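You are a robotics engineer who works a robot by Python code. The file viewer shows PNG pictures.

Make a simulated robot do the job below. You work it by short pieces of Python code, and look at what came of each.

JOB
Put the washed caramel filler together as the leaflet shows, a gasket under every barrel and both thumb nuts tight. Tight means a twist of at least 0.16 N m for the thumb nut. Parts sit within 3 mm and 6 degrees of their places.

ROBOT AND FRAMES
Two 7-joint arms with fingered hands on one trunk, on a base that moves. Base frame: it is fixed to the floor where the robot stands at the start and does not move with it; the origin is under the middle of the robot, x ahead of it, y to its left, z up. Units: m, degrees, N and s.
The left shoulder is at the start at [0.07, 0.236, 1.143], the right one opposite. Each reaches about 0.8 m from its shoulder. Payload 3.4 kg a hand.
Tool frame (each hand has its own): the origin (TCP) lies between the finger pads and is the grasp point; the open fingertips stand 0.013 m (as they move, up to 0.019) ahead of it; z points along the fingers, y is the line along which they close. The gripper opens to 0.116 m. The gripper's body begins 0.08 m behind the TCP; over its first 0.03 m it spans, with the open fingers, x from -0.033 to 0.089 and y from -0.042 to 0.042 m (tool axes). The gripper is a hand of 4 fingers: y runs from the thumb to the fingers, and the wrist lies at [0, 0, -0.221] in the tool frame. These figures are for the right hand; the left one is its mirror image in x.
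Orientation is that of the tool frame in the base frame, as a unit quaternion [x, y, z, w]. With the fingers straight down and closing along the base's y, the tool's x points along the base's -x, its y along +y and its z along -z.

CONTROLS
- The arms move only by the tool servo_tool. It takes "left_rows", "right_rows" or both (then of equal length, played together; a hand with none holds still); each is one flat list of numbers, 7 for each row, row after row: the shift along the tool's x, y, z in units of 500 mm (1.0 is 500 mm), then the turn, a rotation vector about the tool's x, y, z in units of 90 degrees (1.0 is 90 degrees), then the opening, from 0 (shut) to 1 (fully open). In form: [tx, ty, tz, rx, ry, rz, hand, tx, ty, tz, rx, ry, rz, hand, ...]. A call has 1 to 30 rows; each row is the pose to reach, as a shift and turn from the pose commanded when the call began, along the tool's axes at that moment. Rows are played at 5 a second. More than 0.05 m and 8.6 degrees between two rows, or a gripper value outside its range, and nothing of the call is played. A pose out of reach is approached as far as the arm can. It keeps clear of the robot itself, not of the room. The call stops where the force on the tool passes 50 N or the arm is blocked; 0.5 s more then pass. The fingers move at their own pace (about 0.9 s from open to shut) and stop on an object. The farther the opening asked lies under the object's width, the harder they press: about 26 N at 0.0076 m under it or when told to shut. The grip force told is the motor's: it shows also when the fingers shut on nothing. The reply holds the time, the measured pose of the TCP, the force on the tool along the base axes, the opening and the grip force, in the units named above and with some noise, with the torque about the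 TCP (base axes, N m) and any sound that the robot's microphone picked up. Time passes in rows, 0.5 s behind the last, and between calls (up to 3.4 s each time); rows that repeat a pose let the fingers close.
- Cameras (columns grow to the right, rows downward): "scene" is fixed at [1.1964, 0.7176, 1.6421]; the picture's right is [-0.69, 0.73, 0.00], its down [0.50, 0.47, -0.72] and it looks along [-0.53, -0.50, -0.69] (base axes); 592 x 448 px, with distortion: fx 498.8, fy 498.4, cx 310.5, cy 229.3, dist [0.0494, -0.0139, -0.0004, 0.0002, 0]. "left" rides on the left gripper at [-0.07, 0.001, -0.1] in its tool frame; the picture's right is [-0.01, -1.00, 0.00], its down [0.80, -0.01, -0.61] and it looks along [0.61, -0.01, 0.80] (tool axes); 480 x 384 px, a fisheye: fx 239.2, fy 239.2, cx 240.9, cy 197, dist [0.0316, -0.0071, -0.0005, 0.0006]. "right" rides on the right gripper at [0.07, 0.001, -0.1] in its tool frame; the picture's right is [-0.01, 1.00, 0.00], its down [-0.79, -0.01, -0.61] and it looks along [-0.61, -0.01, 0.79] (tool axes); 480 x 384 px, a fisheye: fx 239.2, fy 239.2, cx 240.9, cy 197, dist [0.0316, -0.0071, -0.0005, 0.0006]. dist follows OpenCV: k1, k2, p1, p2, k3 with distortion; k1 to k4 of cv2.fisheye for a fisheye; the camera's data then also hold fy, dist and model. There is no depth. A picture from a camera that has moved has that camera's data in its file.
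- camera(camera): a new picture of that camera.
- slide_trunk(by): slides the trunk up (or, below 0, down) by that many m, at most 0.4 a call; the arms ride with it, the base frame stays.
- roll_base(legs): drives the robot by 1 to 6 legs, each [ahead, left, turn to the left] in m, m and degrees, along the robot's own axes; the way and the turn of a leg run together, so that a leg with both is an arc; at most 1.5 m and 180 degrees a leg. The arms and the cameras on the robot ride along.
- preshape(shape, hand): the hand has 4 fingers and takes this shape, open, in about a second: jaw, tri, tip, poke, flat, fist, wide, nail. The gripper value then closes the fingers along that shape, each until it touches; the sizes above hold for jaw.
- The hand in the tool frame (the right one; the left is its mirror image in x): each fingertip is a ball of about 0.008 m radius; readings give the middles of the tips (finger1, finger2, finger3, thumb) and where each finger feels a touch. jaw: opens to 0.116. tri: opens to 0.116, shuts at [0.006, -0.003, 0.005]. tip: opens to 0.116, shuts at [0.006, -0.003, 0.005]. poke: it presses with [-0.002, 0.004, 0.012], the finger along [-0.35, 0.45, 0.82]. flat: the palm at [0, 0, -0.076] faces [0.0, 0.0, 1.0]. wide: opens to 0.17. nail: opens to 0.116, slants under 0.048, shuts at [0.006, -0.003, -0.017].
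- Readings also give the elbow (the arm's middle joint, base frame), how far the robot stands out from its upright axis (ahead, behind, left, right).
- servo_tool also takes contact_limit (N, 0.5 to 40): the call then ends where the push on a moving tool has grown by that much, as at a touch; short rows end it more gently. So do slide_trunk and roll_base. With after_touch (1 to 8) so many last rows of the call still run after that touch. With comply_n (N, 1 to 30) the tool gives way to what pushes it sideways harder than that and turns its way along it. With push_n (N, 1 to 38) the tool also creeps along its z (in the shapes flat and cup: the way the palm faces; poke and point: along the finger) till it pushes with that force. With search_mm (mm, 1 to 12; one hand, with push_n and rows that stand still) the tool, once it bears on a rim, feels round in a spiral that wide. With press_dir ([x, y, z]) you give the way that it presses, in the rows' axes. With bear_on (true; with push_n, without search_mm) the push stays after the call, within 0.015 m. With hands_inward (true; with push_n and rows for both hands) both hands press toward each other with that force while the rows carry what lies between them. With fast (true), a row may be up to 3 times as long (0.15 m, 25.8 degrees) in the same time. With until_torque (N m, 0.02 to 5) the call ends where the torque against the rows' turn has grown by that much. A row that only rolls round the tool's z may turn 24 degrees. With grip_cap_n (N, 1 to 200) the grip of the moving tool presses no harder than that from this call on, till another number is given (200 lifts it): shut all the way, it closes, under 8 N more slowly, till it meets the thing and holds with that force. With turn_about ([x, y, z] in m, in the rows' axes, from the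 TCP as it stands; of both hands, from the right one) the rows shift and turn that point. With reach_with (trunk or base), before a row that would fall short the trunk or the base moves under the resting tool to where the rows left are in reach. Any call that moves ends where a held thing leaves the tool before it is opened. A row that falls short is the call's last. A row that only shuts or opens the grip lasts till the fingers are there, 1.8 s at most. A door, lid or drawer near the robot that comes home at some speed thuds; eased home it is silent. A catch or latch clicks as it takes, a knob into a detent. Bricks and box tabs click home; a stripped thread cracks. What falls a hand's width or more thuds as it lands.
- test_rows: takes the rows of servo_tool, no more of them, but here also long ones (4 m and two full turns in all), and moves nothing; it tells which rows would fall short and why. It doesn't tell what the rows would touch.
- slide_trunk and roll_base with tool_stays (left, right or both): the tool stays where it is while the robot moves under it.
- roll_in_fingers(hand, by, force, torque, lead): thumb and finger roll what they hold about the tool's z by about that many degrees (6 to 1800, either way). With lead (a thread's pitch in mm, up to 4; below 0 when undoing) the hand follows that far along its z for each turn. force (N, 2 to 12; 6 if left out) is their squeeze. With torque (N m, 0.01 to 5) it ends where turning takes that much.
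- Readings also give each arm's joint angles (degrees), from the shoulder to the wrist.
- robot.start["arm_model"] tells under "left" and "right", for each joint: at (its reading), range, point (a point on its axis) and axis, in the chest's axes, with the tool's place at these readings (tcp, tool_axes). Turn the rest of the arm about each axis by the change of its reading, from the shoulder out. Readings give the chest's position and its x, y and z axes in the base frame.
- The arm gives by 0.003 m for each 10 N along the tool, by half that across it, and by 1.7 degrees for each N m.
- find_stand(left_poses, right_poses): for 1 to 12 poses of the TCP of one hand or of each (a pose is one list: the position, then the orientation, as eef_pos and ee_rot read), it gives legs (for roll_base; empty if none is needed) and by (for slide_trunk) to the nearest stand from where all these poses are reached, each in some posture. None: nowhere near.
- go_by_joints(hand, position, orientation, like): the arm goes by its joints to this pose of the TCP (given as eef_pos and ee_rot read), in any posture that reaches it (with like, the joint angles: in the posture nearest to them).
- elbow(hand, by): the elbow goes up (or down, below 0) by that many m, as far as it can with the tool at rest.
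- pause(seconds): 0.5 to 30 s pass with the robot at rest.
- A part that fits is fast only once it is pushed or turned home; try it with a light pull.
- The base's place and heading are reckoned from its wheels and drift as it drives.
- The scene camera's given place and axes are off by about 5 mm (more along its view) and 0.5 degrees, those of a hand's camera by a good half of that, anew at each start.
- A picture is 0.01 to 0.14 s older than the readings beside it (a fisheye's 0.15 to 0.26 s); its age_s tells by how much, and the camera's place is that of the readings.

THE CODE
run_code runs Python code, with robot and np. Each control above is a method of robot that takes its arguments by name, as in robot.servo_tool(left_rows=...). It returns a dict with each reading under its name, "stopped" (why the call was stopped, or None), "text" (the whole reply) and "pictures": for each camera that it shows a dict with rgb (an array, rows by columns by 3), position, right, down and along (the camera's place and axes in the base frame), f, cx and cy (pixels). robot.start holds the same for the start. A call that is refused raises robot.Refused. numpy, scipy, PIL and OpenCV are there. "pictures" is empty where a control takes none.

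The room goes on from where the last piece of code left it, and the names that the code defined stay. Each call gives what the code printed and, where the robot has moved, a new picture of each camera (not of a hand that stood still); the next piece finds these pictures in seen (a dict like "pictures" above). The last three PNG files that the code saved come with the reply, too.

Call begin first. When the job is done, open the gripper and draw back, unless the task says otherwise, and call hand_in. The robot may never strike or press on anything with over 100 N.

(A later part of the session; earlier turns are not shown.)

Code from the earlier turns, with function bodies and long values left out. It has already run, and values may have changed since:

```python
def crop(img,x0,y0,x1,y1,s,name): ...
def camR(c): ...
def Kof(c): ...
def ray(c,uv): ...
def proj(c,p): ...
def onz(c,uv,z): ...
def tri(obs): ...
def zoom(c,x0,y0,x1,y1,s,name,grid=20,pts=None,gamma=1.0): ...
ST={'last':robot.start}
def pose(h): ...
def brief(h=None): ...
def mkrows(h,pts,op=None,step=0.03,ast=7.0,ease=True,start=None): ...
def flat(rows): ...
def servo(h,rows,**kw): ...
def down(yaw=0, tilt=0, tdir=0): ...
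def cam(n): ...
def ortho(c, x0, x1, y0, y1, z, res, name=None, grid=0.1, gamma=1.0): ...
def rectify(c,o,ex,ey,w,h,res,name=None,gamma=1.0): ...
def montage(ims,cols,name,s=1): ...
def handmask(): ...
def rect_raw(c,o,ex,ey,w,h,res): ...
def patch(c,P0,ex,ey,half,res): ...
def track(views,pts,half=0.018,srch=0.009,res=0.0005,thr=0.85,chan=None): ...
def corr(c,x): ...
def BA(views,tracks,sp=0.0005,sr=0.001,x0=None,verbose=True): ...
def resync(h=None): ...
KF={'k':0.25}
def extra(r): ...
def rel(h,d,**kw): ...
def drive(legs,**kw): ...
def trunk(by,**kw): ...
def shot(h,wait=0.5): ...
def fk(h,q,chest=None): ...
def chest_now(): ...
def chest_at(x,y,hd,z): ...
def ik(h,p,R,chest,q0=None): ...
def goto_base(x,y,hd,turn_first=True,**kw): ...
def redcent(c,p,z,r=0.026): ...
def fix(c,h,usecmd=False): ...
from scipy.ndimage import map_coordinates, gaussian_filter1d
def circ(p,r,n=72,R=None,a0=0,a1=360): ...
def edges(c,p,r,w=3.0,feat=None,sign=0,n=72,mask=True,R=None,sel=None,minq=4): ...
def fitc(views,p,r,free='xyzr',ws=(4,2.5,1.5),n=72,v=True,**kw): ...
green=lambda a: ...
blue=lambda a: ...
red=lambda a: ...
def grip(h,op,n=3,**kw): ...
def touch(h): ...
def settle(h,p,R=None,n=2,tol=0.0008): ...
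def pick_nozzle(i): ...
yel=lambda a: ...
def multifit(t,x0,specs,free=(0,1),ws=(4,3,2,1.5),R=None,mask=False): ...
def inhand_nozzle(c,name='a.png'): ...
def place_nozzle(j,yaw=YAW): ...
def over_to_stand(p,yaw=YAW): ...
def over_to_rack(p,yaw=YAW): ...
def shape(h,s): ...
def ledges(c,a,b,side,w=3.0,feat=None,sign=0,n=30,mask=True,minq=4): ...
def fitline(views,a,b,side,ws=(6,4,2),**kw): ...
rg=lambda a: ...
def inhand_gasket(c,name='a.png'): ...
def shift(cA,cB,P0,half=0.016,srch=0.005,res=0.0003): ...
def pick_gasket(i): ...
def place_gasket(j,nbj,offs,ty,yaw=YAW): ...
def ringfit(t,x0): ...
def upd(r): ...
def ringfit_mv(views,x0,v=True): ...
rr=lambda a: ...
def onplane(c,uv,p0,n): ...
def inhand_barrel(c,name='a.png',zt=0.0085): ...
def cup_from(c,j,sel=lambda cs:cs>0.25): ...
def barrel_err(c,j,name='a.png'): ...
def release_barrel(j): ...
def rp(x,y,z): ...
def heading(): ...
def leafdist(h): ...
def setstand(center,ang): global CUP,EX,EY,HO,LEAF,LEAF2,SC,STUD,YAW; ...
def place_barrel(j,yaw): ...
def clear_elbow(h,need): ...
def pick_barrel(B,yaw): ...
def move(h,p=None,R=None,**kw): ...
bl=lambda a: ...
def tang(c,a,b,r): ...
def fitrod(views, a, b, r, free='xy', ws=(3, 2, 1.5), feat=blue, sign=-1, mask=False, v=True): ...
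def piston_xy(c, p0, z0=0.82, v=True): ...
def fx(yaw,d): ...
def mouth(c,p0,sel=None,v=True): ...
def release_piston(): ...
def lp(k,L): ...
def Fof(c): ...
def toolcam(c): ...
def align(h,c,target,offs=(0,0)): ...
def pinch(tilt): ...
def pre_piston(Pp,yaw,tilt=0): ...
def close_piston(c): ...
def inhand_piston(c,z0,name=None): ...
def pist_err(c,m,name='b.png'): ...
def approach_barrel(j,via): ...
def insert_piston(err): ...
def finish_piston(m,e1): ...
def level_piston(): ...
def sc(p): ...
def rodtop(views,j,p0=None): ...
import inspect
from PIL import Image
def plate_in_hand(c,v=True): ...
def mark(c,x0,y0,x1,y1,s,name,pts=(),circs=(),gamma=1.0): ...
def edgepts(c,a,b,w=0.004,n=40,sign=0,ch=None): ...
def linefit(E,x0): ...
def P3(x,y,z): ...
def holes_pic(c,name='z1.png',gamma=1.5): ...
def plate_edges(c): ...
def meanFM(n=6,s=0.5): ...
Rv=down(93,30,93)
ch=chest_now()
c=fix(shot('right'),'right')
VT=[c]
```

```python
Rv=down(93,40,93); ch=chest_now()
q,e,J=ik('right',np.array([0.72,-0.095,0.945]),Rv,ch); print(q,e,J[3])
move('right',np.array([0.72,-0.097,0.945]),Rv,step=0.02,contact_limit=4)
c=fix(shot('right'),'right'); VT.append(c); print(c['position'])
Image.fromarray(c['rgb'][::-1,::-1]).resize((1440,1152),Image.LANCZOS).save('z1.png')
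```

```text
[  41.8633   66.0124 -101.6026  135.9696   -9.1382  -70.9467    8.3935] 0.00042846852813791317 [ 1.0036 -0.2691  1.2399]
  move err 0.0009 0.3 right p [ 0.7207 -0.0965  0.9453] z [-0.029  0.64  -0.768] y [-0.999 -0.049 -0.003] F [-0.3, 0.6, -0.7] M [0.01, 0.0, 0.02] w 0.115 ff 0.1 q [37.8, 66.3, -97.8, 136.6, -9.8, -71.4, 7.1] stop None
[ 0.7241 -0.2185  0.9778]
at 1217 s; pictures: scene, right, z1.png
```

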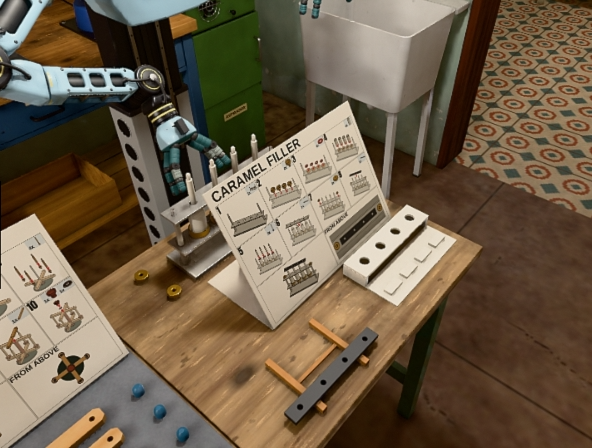

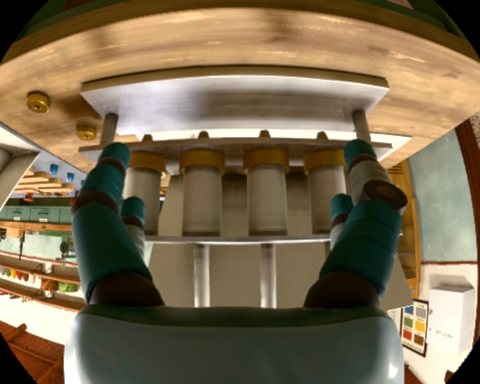

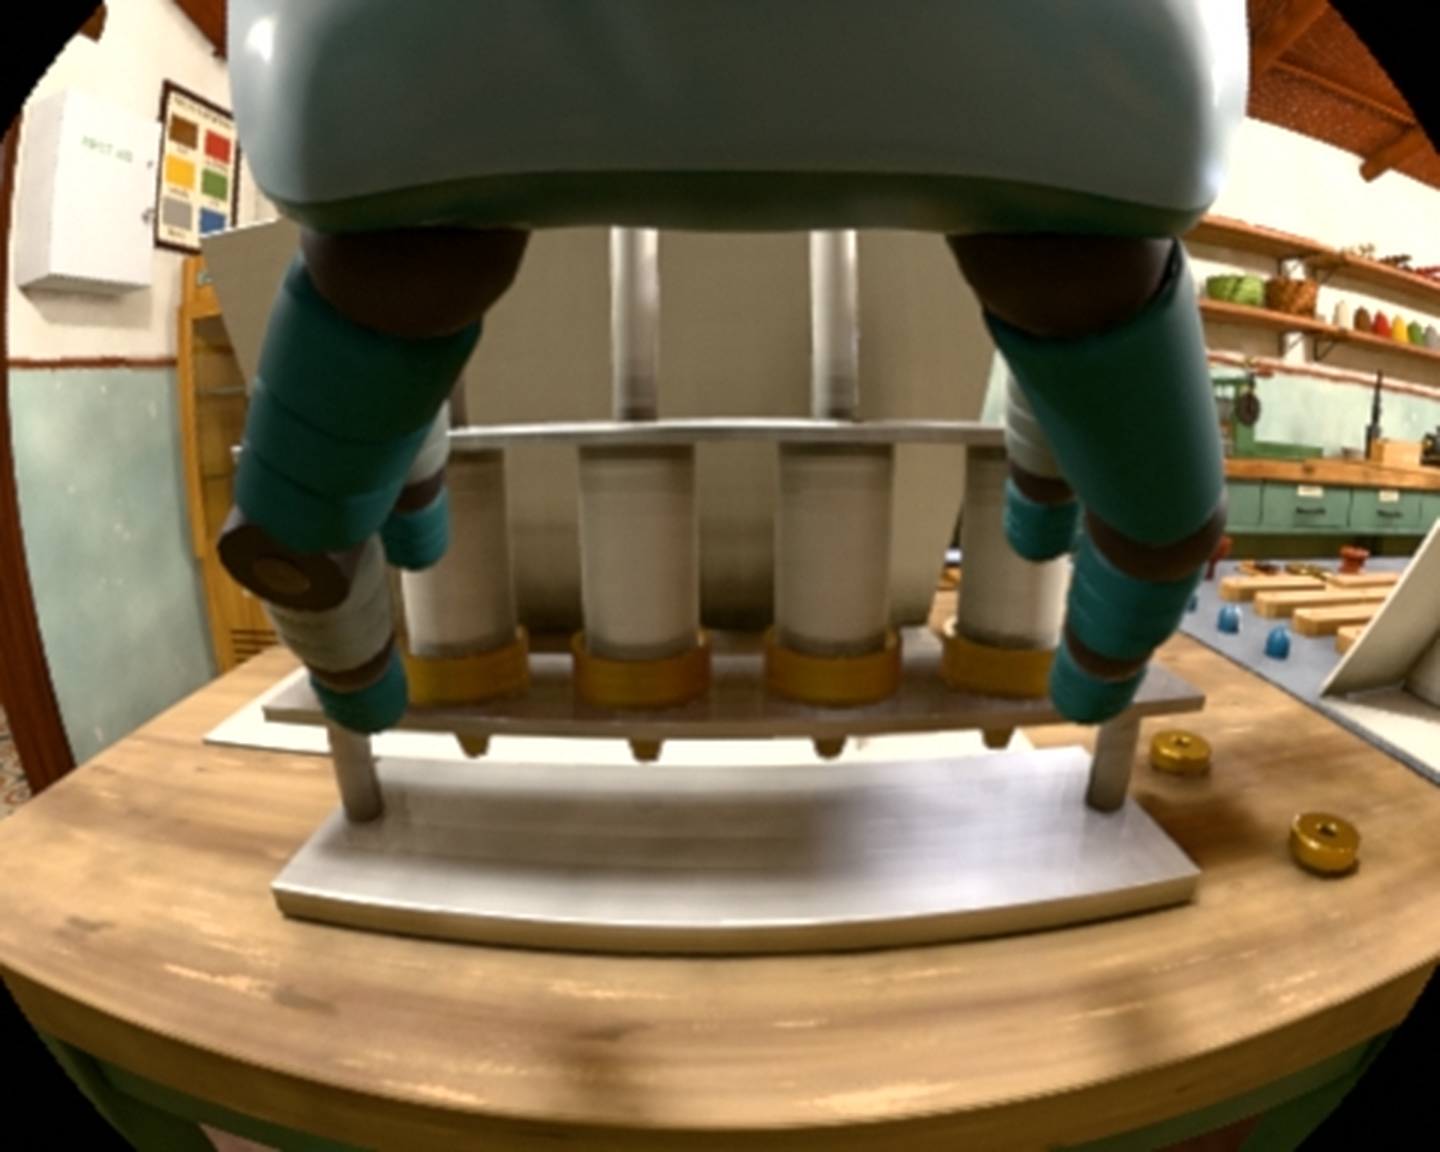

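```python
move('right',np.array([0.76,-0.12,0.95]),down(93),step=0.02,contact_limit=4)
move('right',np.array([0.947,-0.09,0.93]),down(93),op=0.6,step=0.02,contact_limit=4)
print(leafdist('right'),ST['last']['right_elbow'])
c=fix(shot('right'),'right'); VN=[c]
move('right',np.array([0.952,-0.04,0.88]),down(93),op=0.6,step=0.01,contact_limit=4)
print(leafdist('right'),ST['last']['right_elbow'])
c=fix(shot('right'),'right'); VN.append(c)
mark(c,160,40,340,260,5,'z1.png')
s=cam('scene'); mark(s,60,130,260,330,5,'z0.png')
```

```text
move err 0.0012 0.4 right p [ 0.7591 -0.1206  0.9494] z [-0.006 -0.    -1.   ] y [-0.998 -0.055  0.006] F [-0.1, 0.2, -0.2] M [0.03, -0.02, -0.02] w 0.115 ff 0.1 q [55.0, 70.3, -89.9, 128.6, 59.2, -72.1, -26.1] stop None
  move err 0.0014 0.3 right p [ 0.9473 -0.0914  0.9299] z [-0.002  0.004 -1.   ] y [-0.999 -0.054  0.001] F [-0.1, 0.3, 0.6] M [-0.01, 0.02, -0.02] w 0.07 ff 0.1 q [51.5, 88.8, -87.6, 109.5, 75.2, -56.2, -64.1] stop None
[0.36  0.148 0.134] [1.0428, -0.3274, 1.326]
  move err 0.0010 0.3 right p [ 0.9521 -0.04    0.881 ] z [ 0.003 -0.003 -1.   ] y [-0.999 -0.048 -0.003] F [-0.2, 0.3, 0.3] M [0.0, -0.01, 0.04] w 0.07 ff 0.0 q [54.3, 74.7, -92.0, 90.7, 78.2, -54.1, -69.1] stop None
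[0.299 0.122 0.123] [1.02, -0.2736, 1.2868]
at 1234 s; pictures: scene, right, z1.png, z0.png
```

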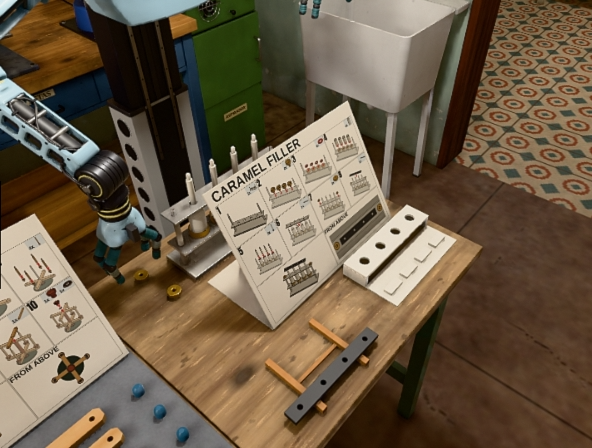

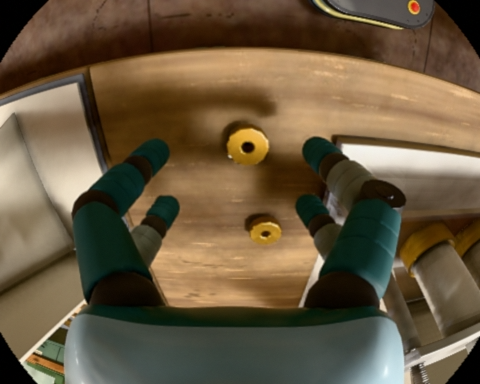

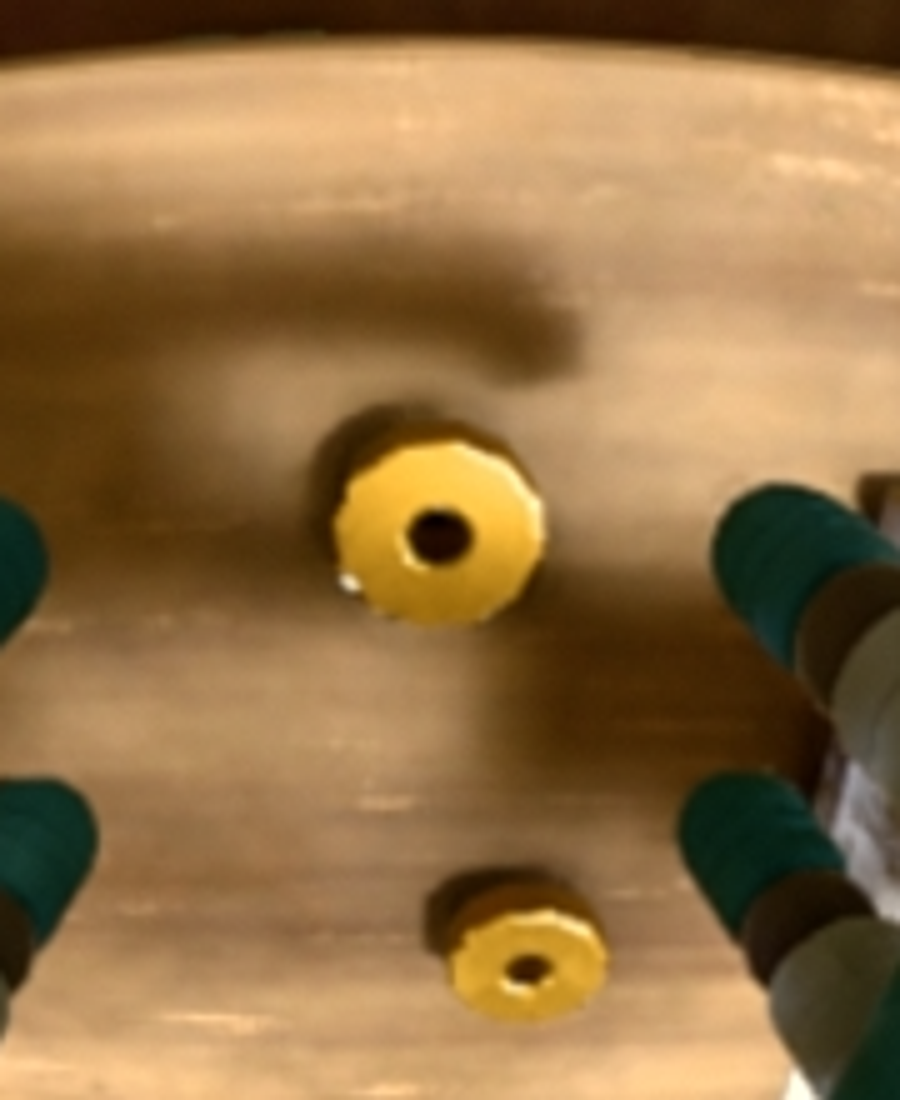

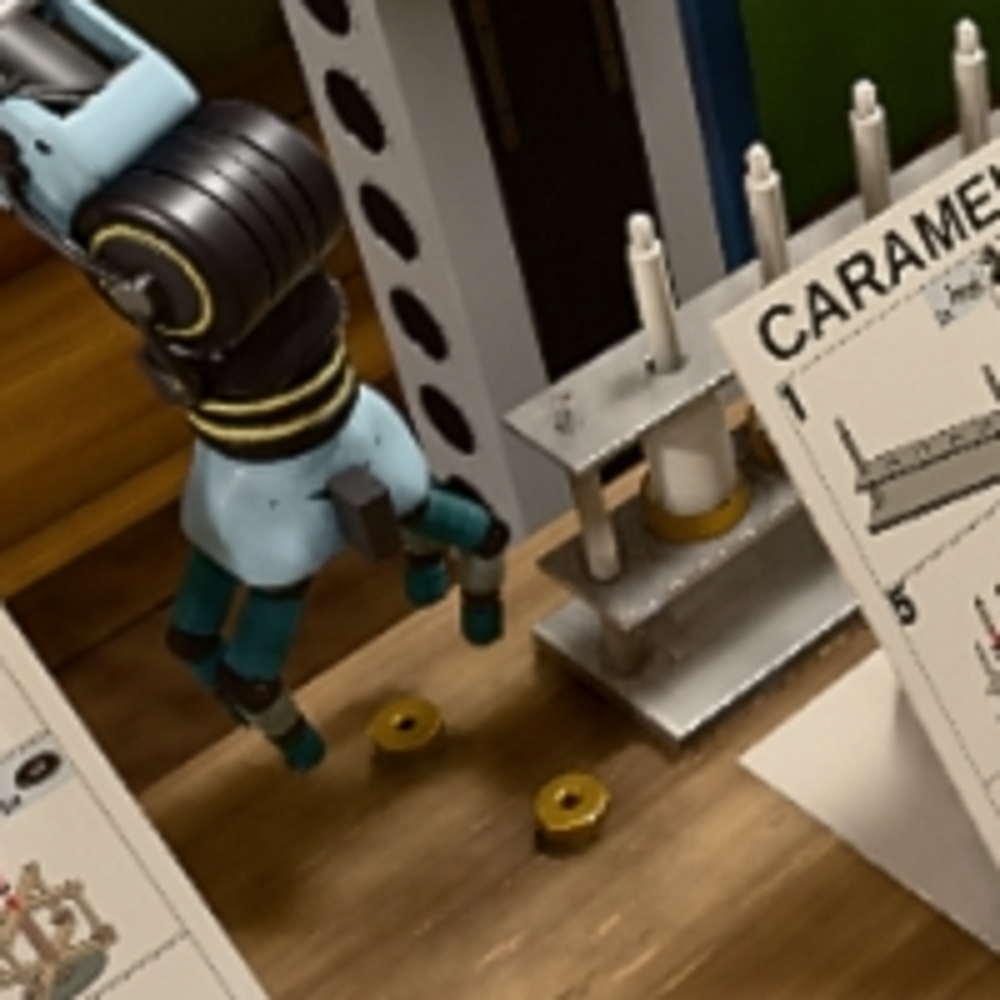

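```python
N1=onz(VN[1],(160+440/5-0.5,40+537/5-0.5),0.832); N2=onz(VN[1],(160+527/5-0.5,40+970/5-0.5),0.832); print(N1,N2)
move('right',np.array([N1[0],N1[1],0.856]),down(93),op=0.45,step=0.01,contact_limit=4)
c=fix(shot('right'),'right'); VN.append(c)
for N in (N1,N2):
    print('hole',fitc(VN,N,0.0045,free='xyzr',feat=red,sign=1,ws=(3,2,1.5)))
    print('outer',fitc(VN,N,0.0145,free='xyzr',feat=red,sign=-1,ws=(3,2,1.5)))
mark(c,190,110,290,290,6,'z1.png',circs=[(N1,0.014),(N1,0.0045)])
print(leafdist('right'))
```

```text
[ 0.9439 -0.0408  0.832 ] [0.9226 0.0445 0.832 ]
  move err 0.0013 0.3 right p [ 0.9437 -0.0415  0.8571] z [ 0.003 -0.003 -1.   ] y [-0.999 -0.048 -0.003] F [-0.7, 0.1, 0.3] M [-0.01, 0.02, -0.02] w 0.0517 ff 0.2 q [52.1, 71.2, -92.7, 87.7, 76.9, -51.4, -67.7] stop None
fit [ 0.9448 -0.0442  0.8389  0.0042] n 220 med px 0.28
hole [ 0.9448 -0.0442  0.8389  0.0042]
fit [ 0.9449 -0.0426  0.8363  0.0141] n 206 med px 0.42
outer [ 0.9449 -0.0426  0.8363  0.0141]
fit [0.9239 0.0392 0.8372 0.0037] n 220 med px 0.19
hole [0.9239 0.0392 0.8372 0.0037]
fit [0.9244 0.0333 0.842  0.0133] n 177 med px 0.27
outer [0.9244 0.0333 0.842  0.0133]
[0.286 0.125 0.132]
at 1236 s; pictures: scene, right, z1.png
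```

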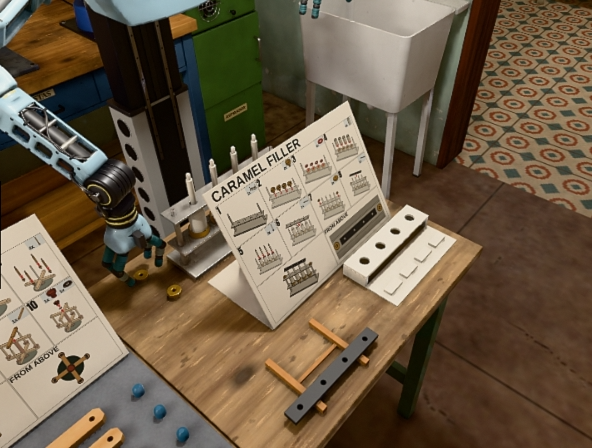

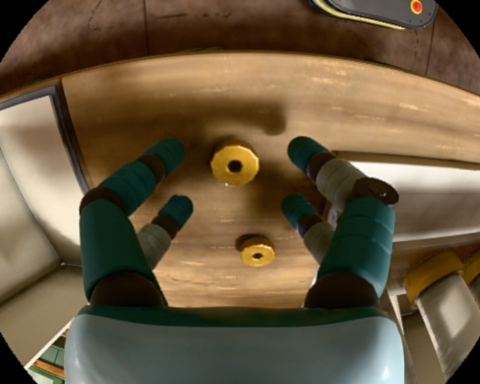

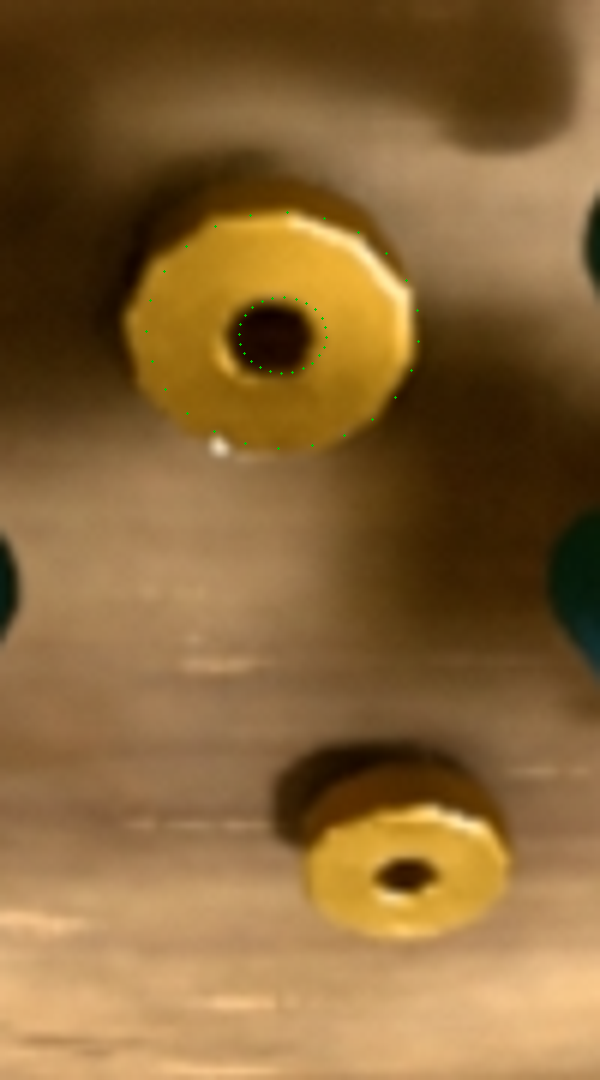

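```python
print(tri([(VT[1],(37.5,106.8)),(VN[2],(190+272/6-0.5,110+337/6-0.5)),(VN[1],(160+440/5-0.5,40+537/5-0.5))]))
print(tri([(VT[1],(85.8,136.2)),(VN[2],(190+407/6-0.5,110+875/6-0.5)),(VN[1],(160+527/5-0.5,40+970/5-0.5))]))
mark(VT[1],15,80,110,150,12,'z1.png',circs=[(np.array([0.9448,-0.0415,0.834]),0.0145),(np.array([0.9448,-0.0415,0.821]),0.0145)])
for z in (0.832,0.834,0.836):
    p=N1.copy(); p[2]=z
    print(fitc([c],p,0.0145,free='xyr',feat=red,sign=-1,ws=(3,2,1.5),v=False))
```

```text
(array([ 0.9441, -0.0408,  0.8339]), [[-0.9, -1.0], [1.3, 1.3], [-0.3, 1.1]])
(array([0.923 , 0.0442, 0.8336]), [[-0.4, -0.9], [0.8, 0.5], [-0.3, 1.0]])
[ 0.9452 -0.0401  0.832   0.0146]
[ 0.9452 -0.0413  0.834   0.0143]
[ 0.9452 -0.0425  0.836   0.0141]
at 1236 s; pictures: z1.png
```

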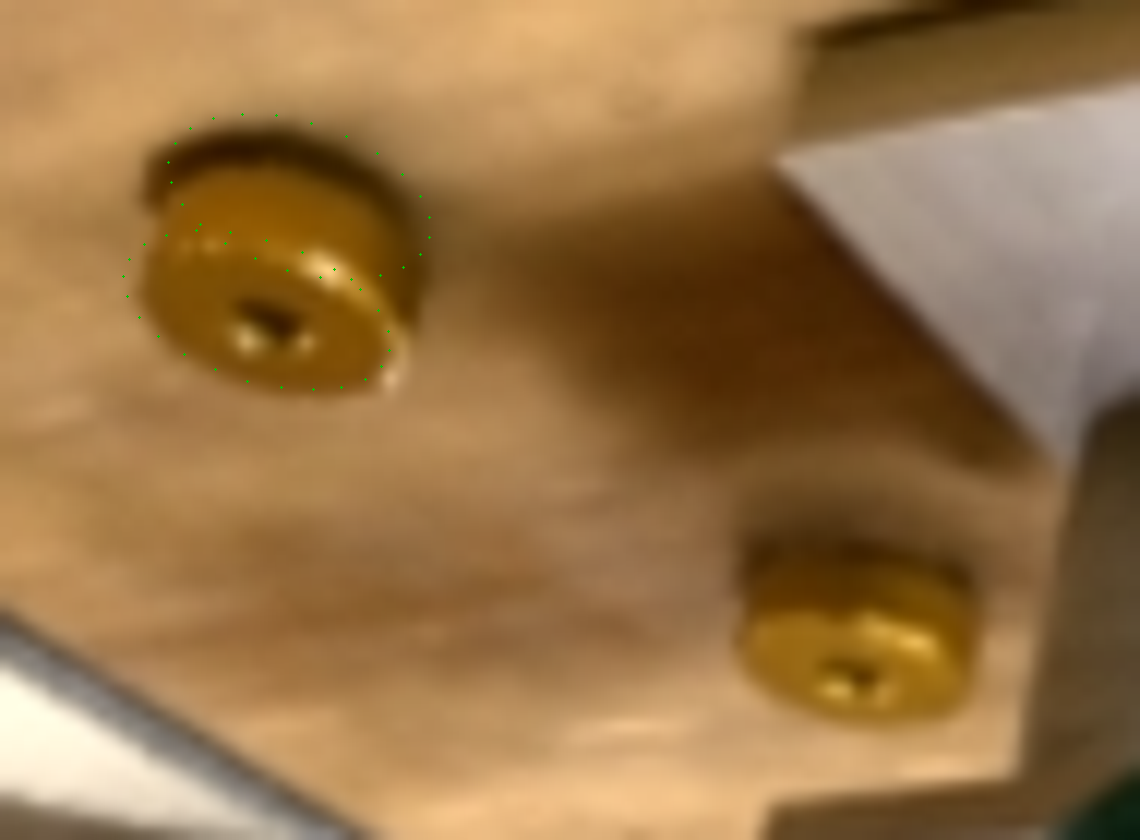

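```python
move('right',np.array([0.944,-0.08,0.92]),down(93),op=0.45,step=0.02)
move('right',np.array([0.92,-0.16,0.98]),down(93),op=0.45,step=0.02)
shape('right','tip')
for op in (0.4,0.24,0.1):
    grip('right',op,n=3); print(op,ST['last']['right_grip_width'],ST['last']['right_fingertips'])
print(ST['last']['right_joint angles'])
try:
    r=robot.roll_in_fingers(hand='right',by=40,force=4); upd(r); print(r['text'])
except robot.Refused as e: print('REF',e)
```

```text
move err 0.0011 0.3 right p [ 0.9451 -0.08    0.9198] z [ 0.001  0.004 -1.   ] y [-0.999 -0.051 -0.002] F [-0.9, -0.8, -0.3] M [-0.01, -0.01, -0.01] w 0.0517 ff 0.0 q [53.9, 85.6, -90.3, 106.2, 75.3, -56.0, -64.1] stop None
  move err 0.0013 0.4 right p [ 0.9193 -0.1592  0.9793] z [ 0.001  0.007 -1.   ] y [-0.999 -0.051 -0.002] F [0.2, 0.5, -0.2] M [0.02, -0.04, -0.04] w 0.0517 ff 0.1 q [52.8, 104.0, -88.9, 130.9, 71.7, -57.8, -56.9] stop None
0.4 0.0466 [[0.0183, 0.0313, 0.0056], [-0.0191, 0.0308, 0.0044], [-0.0186, -0.0307, 0.0042], [0.0194, -0.0307, 0.0037]]
0.24 0.0263 [[0.0192, 0.0206, 0.0052], [-0.0194, 0.022, 0.0049], [-0.019, -0.0209, 0.0048], [0.0191, -0.023, 0.0057]]
0.1 0.0116 [[0.0186, 0.0141, 0.0038], [-0.0191, 0.0147, 0.0042], [-0.0193, -0.0135, 0.004], [0.0199, -0.0141, 0.0056]]
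[52.8, 104.0, -88.9, 130.8, 71.8, -57.9, -57.0]
t: 1249.0
left_eef_pos: [0.278, -0.1146, 1.1998]
left_ee_rot: [0.729, -0.684, -0.002, -0.001]
left_contact_force: [-0.6, 0.3, 0.2]
left_mean force: [0.0, 0.15, 0.27]
left_moment: [-0.01, 0.01, 0.02]
left_grip_width: 0.1159
left_finger_force: 0.0
left_shape: jaw
left_fingertips: [[-0.019, 0.0654, 0.0054], [0.0188, 0.066, 0.0048], [0.0192, -0.0666, 0.0051], [-0.0187, -0.0655, 0.0054]]
left_joint angles: [111.8, 71.1, -97.3, 130.2, -76.3, 95.6, -30.8]
left_elbow: [0.0463, -0.3092, 1.3827]
right_eef_pos: [0.9194, -0.1592, 0.9791]
right_ee_rot: [0.725, -0.689, -0.002, -0.001]
right_contact_force: [-0.2, 0.0, 0.1]
right_mean force: [0.0, -0.02, -0.05]
right_moment: [0.0, 0.02, 0.02]
right_grip_width: 0.0001
right_finger_force: 4.2
right_shape: tip
right_fingertips: [[0.0192, 0.0073, 0.0053], [-0.0188, 0.0066, 0.004], [-0.0189, -0.0063, 0.0052], [0.0193, -0.0057, 0.0046]]
right_joint angles: [52.8, 104.0, -88.9, 130.8, 71.8, -57.9, -57.0]
right_elbow: [1.0485, -0.3853, 1.3717]
trunk travel left (down, up): [-0.854, 0.086]
robot x, y, heading: [0.5392, -0.4565, 93.6]
stands out: [0.454, 0.263, 0.55, 0.571]
chest position: [0.5405, -0.4543, 1.3464]
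chest axes: [[-0.0654, 0.9979, -0.0014], [-0.9979, -0.0654, 0.0004], [0.0003, 0.0015, 1.0]]
fingers rolled: 0.0
strokes: 0
stopped: the jaws are shut, and hold nothing
at 1249 s; pictures: scene, right
```

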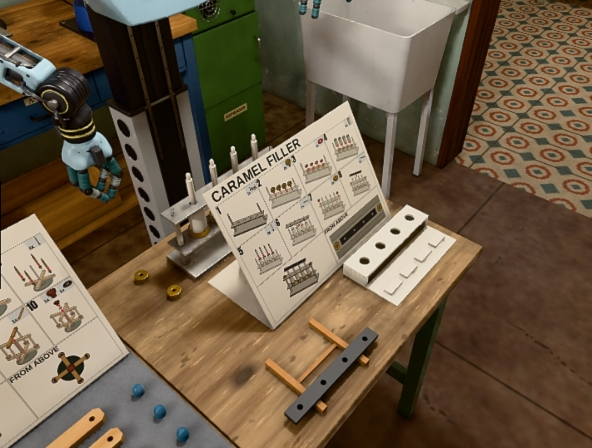

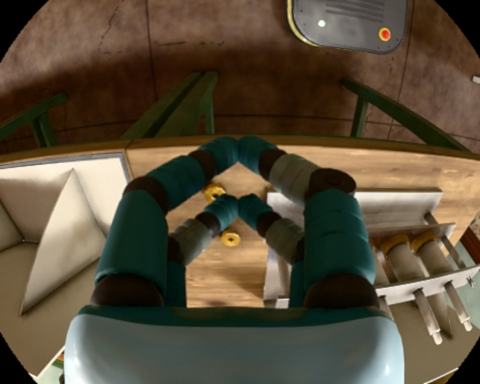

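```python
resync('right') if 'h' in str(inspect.signature(resync)) else resync()
shape('right','jaw')
tcx=toolcam(VN[2])
for uv in ((398,190),(72,205)):
    print('knuckle',np.round(onplane(tcx,uv,np.array([-0.019,0,0]),np.array([1.,0,0])),4))
N1=np.array([0.9448,-0.0412,0.834]); N2=np.array([0.9235,0.044,0.834])
yw=50
t=N1+fx(yw,0.0187); print(t)
move('right',np.array([t[0],t[1]-0.05,0.93]),down(yw),op=0.36,step=0.02)
move('right',np.array([t[0],t[1],0.885]),down(yw),op=0.36,step=0.015,contact_limit=4)
move('right',np.array([t[0],t[1],0.853]),down(yw),op=0.36,step=0.01,contact_limit=4)
print(leafdist('right'))
c=fix(shot('right'),'right')
def nutfit(c,p,v=True):
    o=fitc([c],p,0.0143,free='xyr',feat=red,sign=-1,ws=(4,2.5,1.5),v=False)
    h=fitc([c],o[:3],0.0043,free='xyr',feat=red,sign=1,ws=(2.5,2,1.5),v=False)
    if v: print('outer',np.round(o,4),'hole',np.round(h,4))
    return o,h
o,h_=nutfit(c,N1); print(Fof(c).inv().apply(o[:3]-c['tp']))
mark(c,170,90,310,230,6,'z1.png',circs=[(o,o[3]),(h_,h_[3])])
s=cam('scene'); mark(s,60,130,260,330,5,'z0.png')
```

```text
knuckle [-0.019   0.0724  0.0285]
knuckle [-0.019  -0.068   0.0377]
[ 0.9568 -0.0269  0.834 ]
  move err 0.0021 0.5 right p [ 0.9566 -0.0787  0.9311] z [-0.003 -0.008 -1.   ] y [-0.768  0.641 -0.003] F [0.0, 0.1, 0.4] M [-0.01, -0.05, -0.01] w 0.0413 ff 0.1 q [52.5, 87.1, -86.9, 105.4, 78.0, -57.9, -24.6] stop None
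  move err 0.0009 0.3 right p [ 0.9572 -0.0272  0.8857] z [ 0.004 -0.003 -1.   ] y [-0.768  0.641 -0.004] F [0.0, 0.9, -0.3] M [-0.02, 0.01, 0.02] w 0.0413 ff 0.1 q [51.2, 73.4, -86.4, 87.8, 78.8, -56.3, -28.9] stop None
  move err 0.0018 0.3 right p [ 0.9566 -0.0284  0.8539] z [ 0.004 -0.003 -1.   ] y [-0.768  0.641 -0.004] F [-0.5, -0.2, 0.0] M [0.0, 0.01, -0.05] w 0.0413 ff 0.2 q [50.1, 69.0, -89.6, 81.7, 79.3, -51.8, -29.9] stop None
[0.277 0.11  0.116]
outer [ 0.9437 -0.0411  0.834   0.0143] hole [ 0.9436 -0.0409  0.834   0.0043]
[-0.0181  0.0015 -0.0195]
at 1258 s; pictures: scene, right, z1.png, z0.png
```

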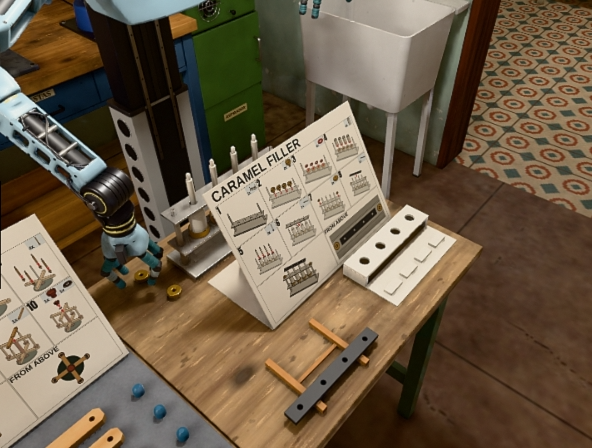

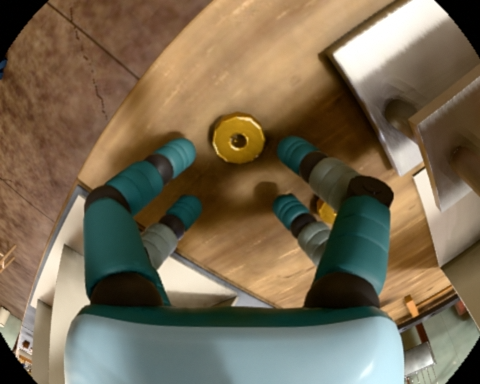

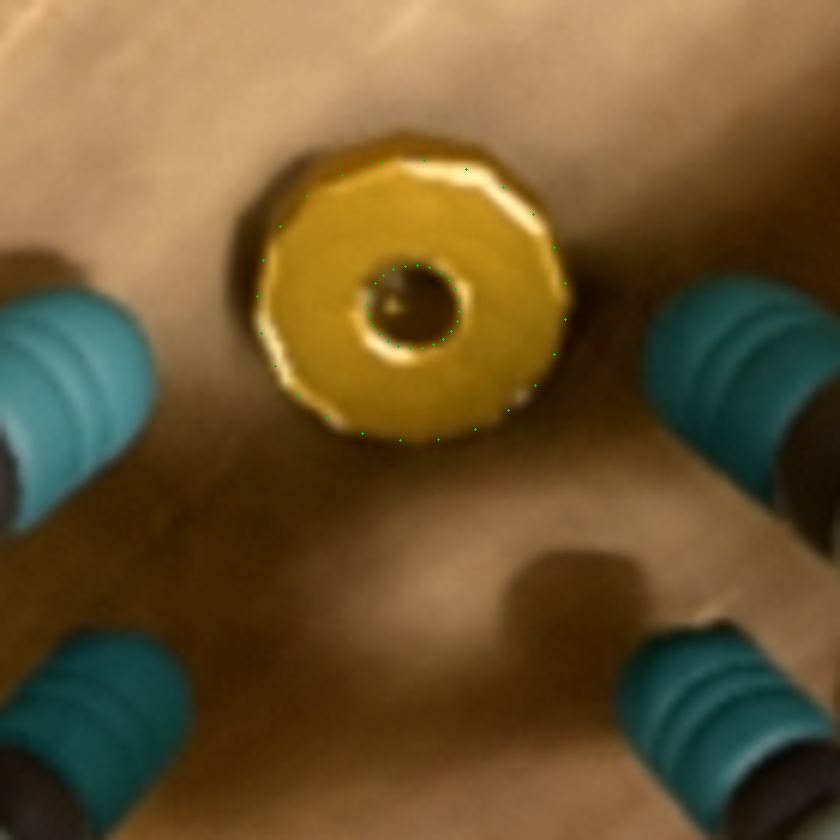

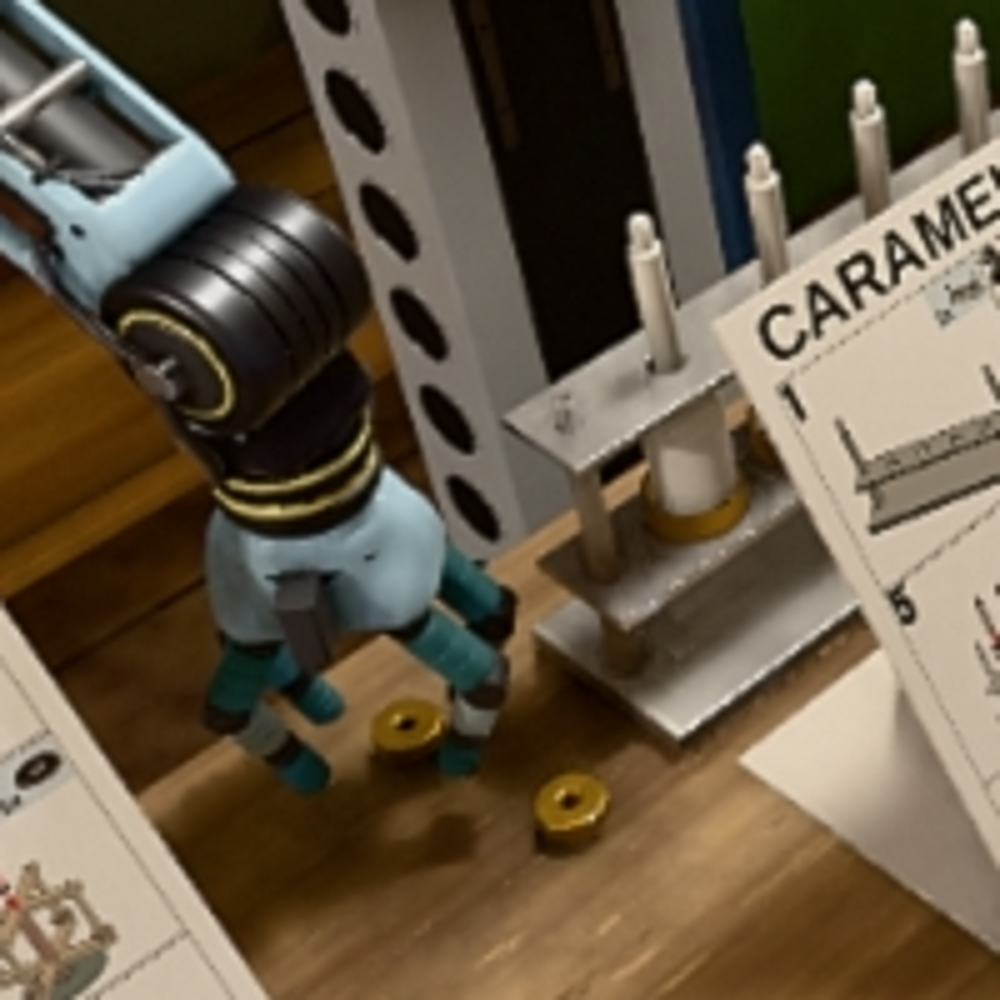

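```python
def nutphase(c,o):
    # radius of the outline against angle -> phase of the 12 corners
    g=c['rgb'].astype(float); g=g[...,0]-g[...,2]*0.8
    th=np.radians(np.arange(0,360,2.5)); rs=np.linspace(0.011,0.0175,66); R_=[]
    for a in th:
        d=np.array([np.cos(a),np.sin(a),0])
        uv=np.array([np.array(proj(c,o[:3]+d*r)).ravel() for r in (rs[0],rs[-1])])
        U=uv[0]+(uv[1]-uv[0])*np.linspace(0,1,66)[:,None]
        v=map_coordinates(g,[U[:,1],U[:,0]],order=3); dd=-np.gradient(gaussian_filter1d(v,3))
        R_.append(rs[np.argmax(dd)])
    R_=np.array(R_); R_=R_-gaussian_filter1d(R_,6,mode='wrap'); R_=np.clip(R_,-4e-4,4e-4)
    z=np.sum(R_*np.exp(12j*th)); return np.degrees(np.angle(z))/12%30, abs(z)/len(th)*2
print(nutphase(c,o))
for uv in ((170+571/6-.5,90+298/6-.5),(170+486/6-.5,90+168/6-.5),(170+407/6-.5,90+157/6-.5)):
    d=onz(c,uv,0.833)-o[:3]; print(np.degrees(np.arctan2(d[1],d[0]))%30)
N1=np.array([o[0],o[1],0.834])
yw=36
t=N1+fx(yw,0.0187)
move('right',np.array([t[0],t[1],0.851]),down(yw),op=0.36,step=0.01,contact_limit=4)
c=fix(shot('right'),'right'); o,h_=nutfit(c,N1); off=Fof(c).inv().apply(o[:3]-c['tp']); print(off, nutphase(c,o))
KF['k']=0
d=Fof(c).apply([off[0]+0.0187,off[1],0]); d[2]=-0.004
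rel('right',d)
try: rel('right',np.array([0,0,0.8355-(c['tp'][2]-0.004)]),step=0.002,contact_limit=2.5)
except Exception as e: print('EXC',e)
print(touch('right'))
c=fix(shot('right'),'right'); o,h_=nutfit(c,N1); off=Fof(c).inv().apply(o[:3]-c['tp']); print(off)
mark(c,170,90,310,230,6,'z1.png',circs=[(o,o[3]),(h_,h_[3])])
```

```text
(np.float64(26.03340704781573), np.float64(0.0001308003708177877))
22.132417192862647
23.329189940044984
21.35917246854217
  move err 0.0008 0.3 right p [ 0.9593 -0.0308  0.8508] z [-0.002 -0.001 -1.   ] y [-0.591  0.806  0.001] F [-0.5, -0.3, -0.9] M [-0.03, -0.01, 0.01] w 0.0413 ff 0.0 q [48.8, 69.4, -88.5, 81.7, 79.6, -51.3, -16.7] stop None
outer [ 0.9434 -0.0411  0.834   0.0142] hole [ 0.9433 -0.0413  0.834   0.0044]
[-0.0184  0.0011 -0.0172] (np.float64(23.140000512072817), np.float64(0.0001773313927899132))
  move err 0.0006 0.3 right p [ 0.9589 -0.0288  0.8469] z [-0.003 -0.005 -1.   ] y [-0.589  0.808 -0.003] F [1.2, 0.2, -0.2] M [0.03, 0.0, -0.02] w 0.0413 ff 0.1 q [48.5, 68.5, -88.5, 80.6, 79.7, -51.0, -16.9] stop None
  move err 0.0013 0.3 right p [ 0.9577 -0.03    0.836 ] z [-0.003 -0.005 -1.   ] y [-0.589  0.808 -0.003] F [0.3, 0.3, -0.4] M [0.0, 0.01, 0.02] w 0.0413 ff 0.0 q [47.5, 66.8, -88.6, 78.3, 79.7, -49.8, -17.4] stop None
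{}
outer [ 0.9443 -0.0402  0.834   0.0143] hole [ 0.9441 -0.0408  0.834   0.0044]
[-0.0172 -0.0007 -0.0024]
at 1263 s; pictures: scene, right, z1.png
```

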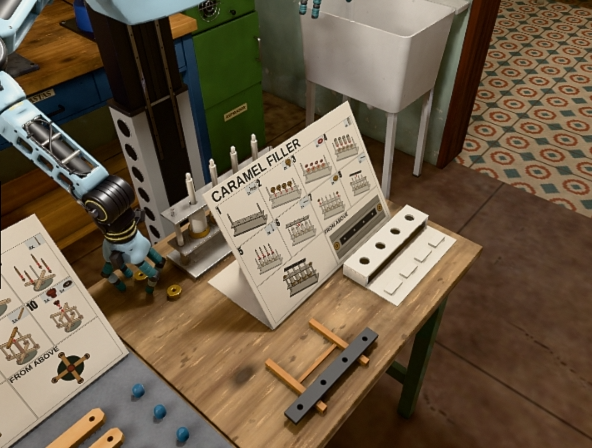

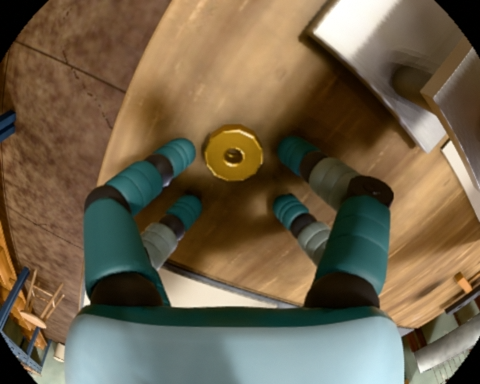

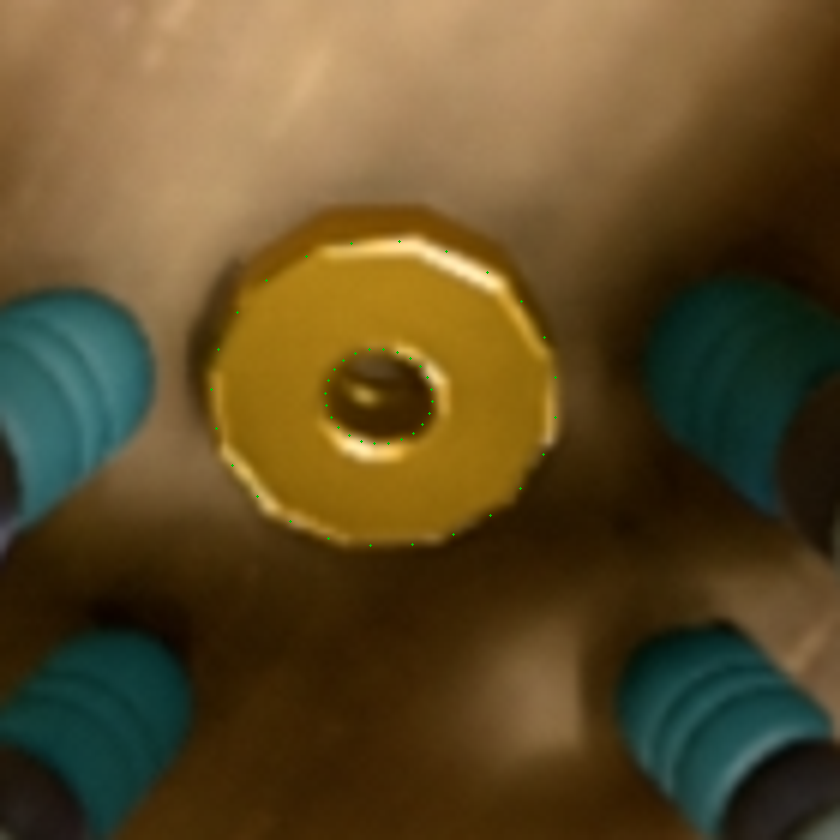

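```python
d=Fof(c).apply([0.0015,-0.0005,0]); rel('right',d)
try: rel('right',np.array([0,0,-0.002]),step=0.001,contact_limit=2.5)
except Exception as e: print('EXC',e)
print(touch('right'))
c=fix(shot('right'),'right'); o,h_=nutfit(c,N1); off=Fof(c).inv().apply(o[:3]-c['tp']); print(off)
grip('right',0.15,n=5,grip_cap_n=6)
brief('right'); print(touch('right'),ST['last']['right_fingertips'])
c=fix(shot('right'),'right'); o,h_=nutfit(c,N1); off=Fof(c).inv().apply(h_[:3]-c['tp']); print(off)
mark(c,170,90,310,230,6,'z1.png',circs=[(o,o[3]),(h_,h_[3])])
```

```text
move err 0.0008 0.3 right p [ 0.9604 -0.0282  0.8348] z [-0.003 -0.005 -1.   ] y [-0.589  0.808 -0.003] F [0.4, -0.2, 0.0] M [-0.02, -0.01, -0.01] w 0.0413 ff 0.1 q [47.4, 66.6, -88.6, 77.7, 80.1, -49.7, -17.9] stop None
  move err 0.0015 0.3 right p [ 0.9597 -0.0301  0.8338] z [-0.003 -0.005 -1.   ] y [-0.589  0.808 -0.003] F [0.6, -0.9, 2.7] M [0.01, -0.08, 0.02] w 0.0413 ff 0.0 q [47.3, 66.5, -88.5, 77.3, 80.2, -49.6, -18.2] stop None
{'right_touch': [None, None, [-0.0187, -0.0313, 0.0142], None]}
outer [ 0.9434 -0.0416  0.834   0.0141] hole [ 0.9433 -0.0422  0.834   0.0043]
[-0.0207 -0.      0.0006]
right p [ 0.9593 -0.0283  0.8325] z [-0.005 -0.004 -1.   ] y [-0.589  0.808 -0.   ] F [-0.2, 1.4, 1.5] M [0.03, 0.04, -0.03] w 0.0234 ff 5.6 q [47.2, 66.4, -88.5, 77.2, 80.3, -49.5, -18.3] stop None
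{'right_touch': [[0.018, 0.0177, 0.0073], None, None, [0.0191, -0.014, 0.0041]]} [[0.0198, 0.02, 0.0041], [-0.0197, 0.0112, 0.0017], [-0.0193, -0.0111, 0.0012], [0.0192, -0.0189, 0.004]]
outer [ 0.9426 -0.039   0.834   0.0142] hole [ 0.9426 -0.0393  0.834   0.0044]
[-0.0205  0.0009  0.0004]
at 1268 s; pictures: scene, right, z1.png
```

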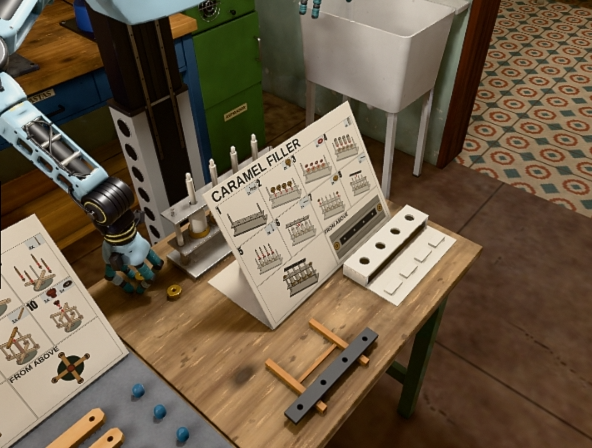

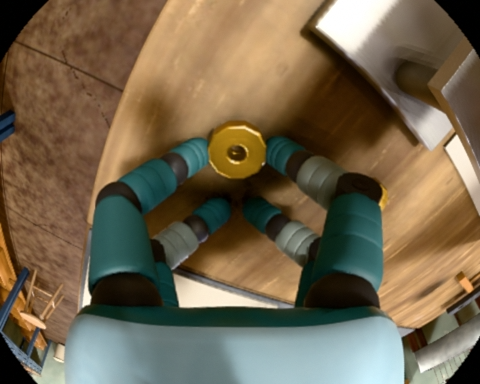

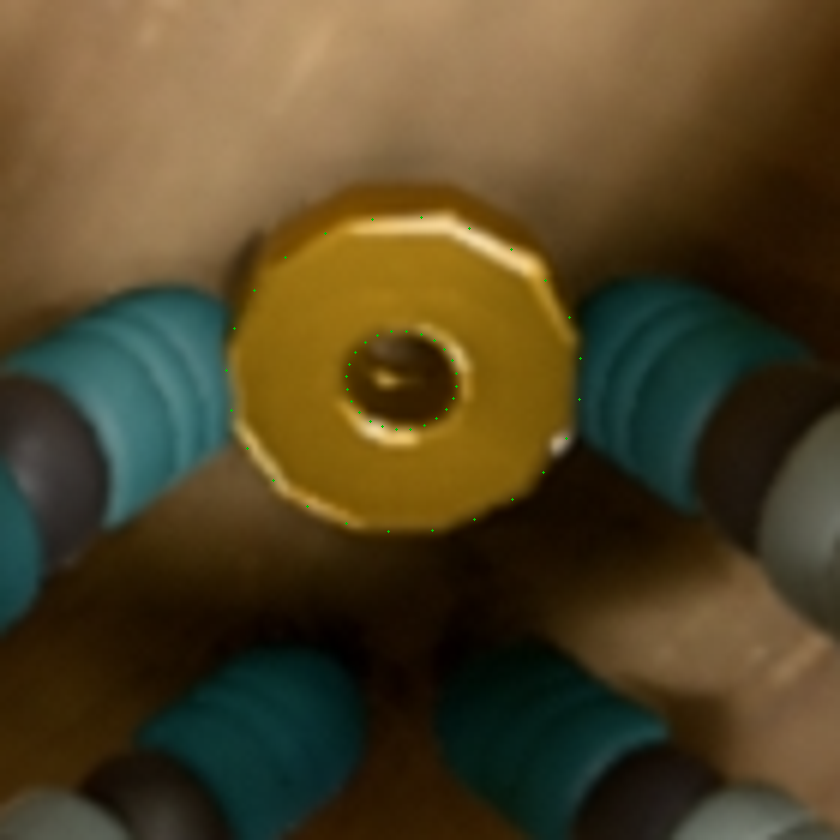

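```python
grip('right',0.10,n=3,grip_cap_n=10)
rel('right',np.array([0,0,0.02]),step=0.004)
brief('right'); print(touch('right'),ST['last']['right_fingertips'])
c=fix(shot('right'),'right')
def nut_in_hand(c,z0=0.0):
    tc=toolcam(c)
    o=fitc([tc],np.array([-0.0195,0.0005,z0]),0.0143,free='xyr',feat=red,sign=-1,ws=(4,2.5,1.5),v=False)
    h=fitc([tc],o[:3],0.0043,free='xyr',feat=red,sign=1,ws=(2.5,2,1.5),v=False)
    print('outer',np.round(o*1000,2),'hole',np.round(h*1000,2)); return o,h
o,h_=nut_in_hand(c)
mark(toolcam(c),170,90,310,230,6,'z1.png',circs=[(o,o[3]),(h_,h_[3]),(o[:3]-[0,0,0.009],o[3])])
```

```text
move err 0.0021 0.3 right p [ 0.9605 -0.028   0.8514] z [-0.003 -0.005 -1.   ] y [-0.589  0.808 -0.003] F [0.4, 0.5, -1.4] M [0.05, 0.0, -0.05] w 0.0209 ff 10.3 q [48.4, 69.3, -87.7, 81.3, 79.6, -51.7, -17.1] stop None
right p [ 0.9605 -0.028   0.8514] z [-0.003 -0.005 -1.   ] y [-0.589  0.808 -0.003] F [0.4, 0.5, -1.4] M [0.05, 0.0, -0.05] w 0.0209 ff 10.3 q [48.4, 69.3, -87.7, 81.3, 79.6, -51.7, -17.1] stop None
{'right_touch': [[0.0167, 0.0147, 0.0043], None, None, [0.0191, -0.0134, 0.0042]]} [[0.0198, 0.02, 0.0041], [-0.0194, 0.0074, -0.001], [-0.0193, -0.0073, -0.0002], [0.0192, -0.0189, 0.004]]
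outer [-20.11   1.27   0.    14.2 ] hole [-20.32   1.12   0.     4.46]
at 1271 s; pictures: scene, right, z1.png
```

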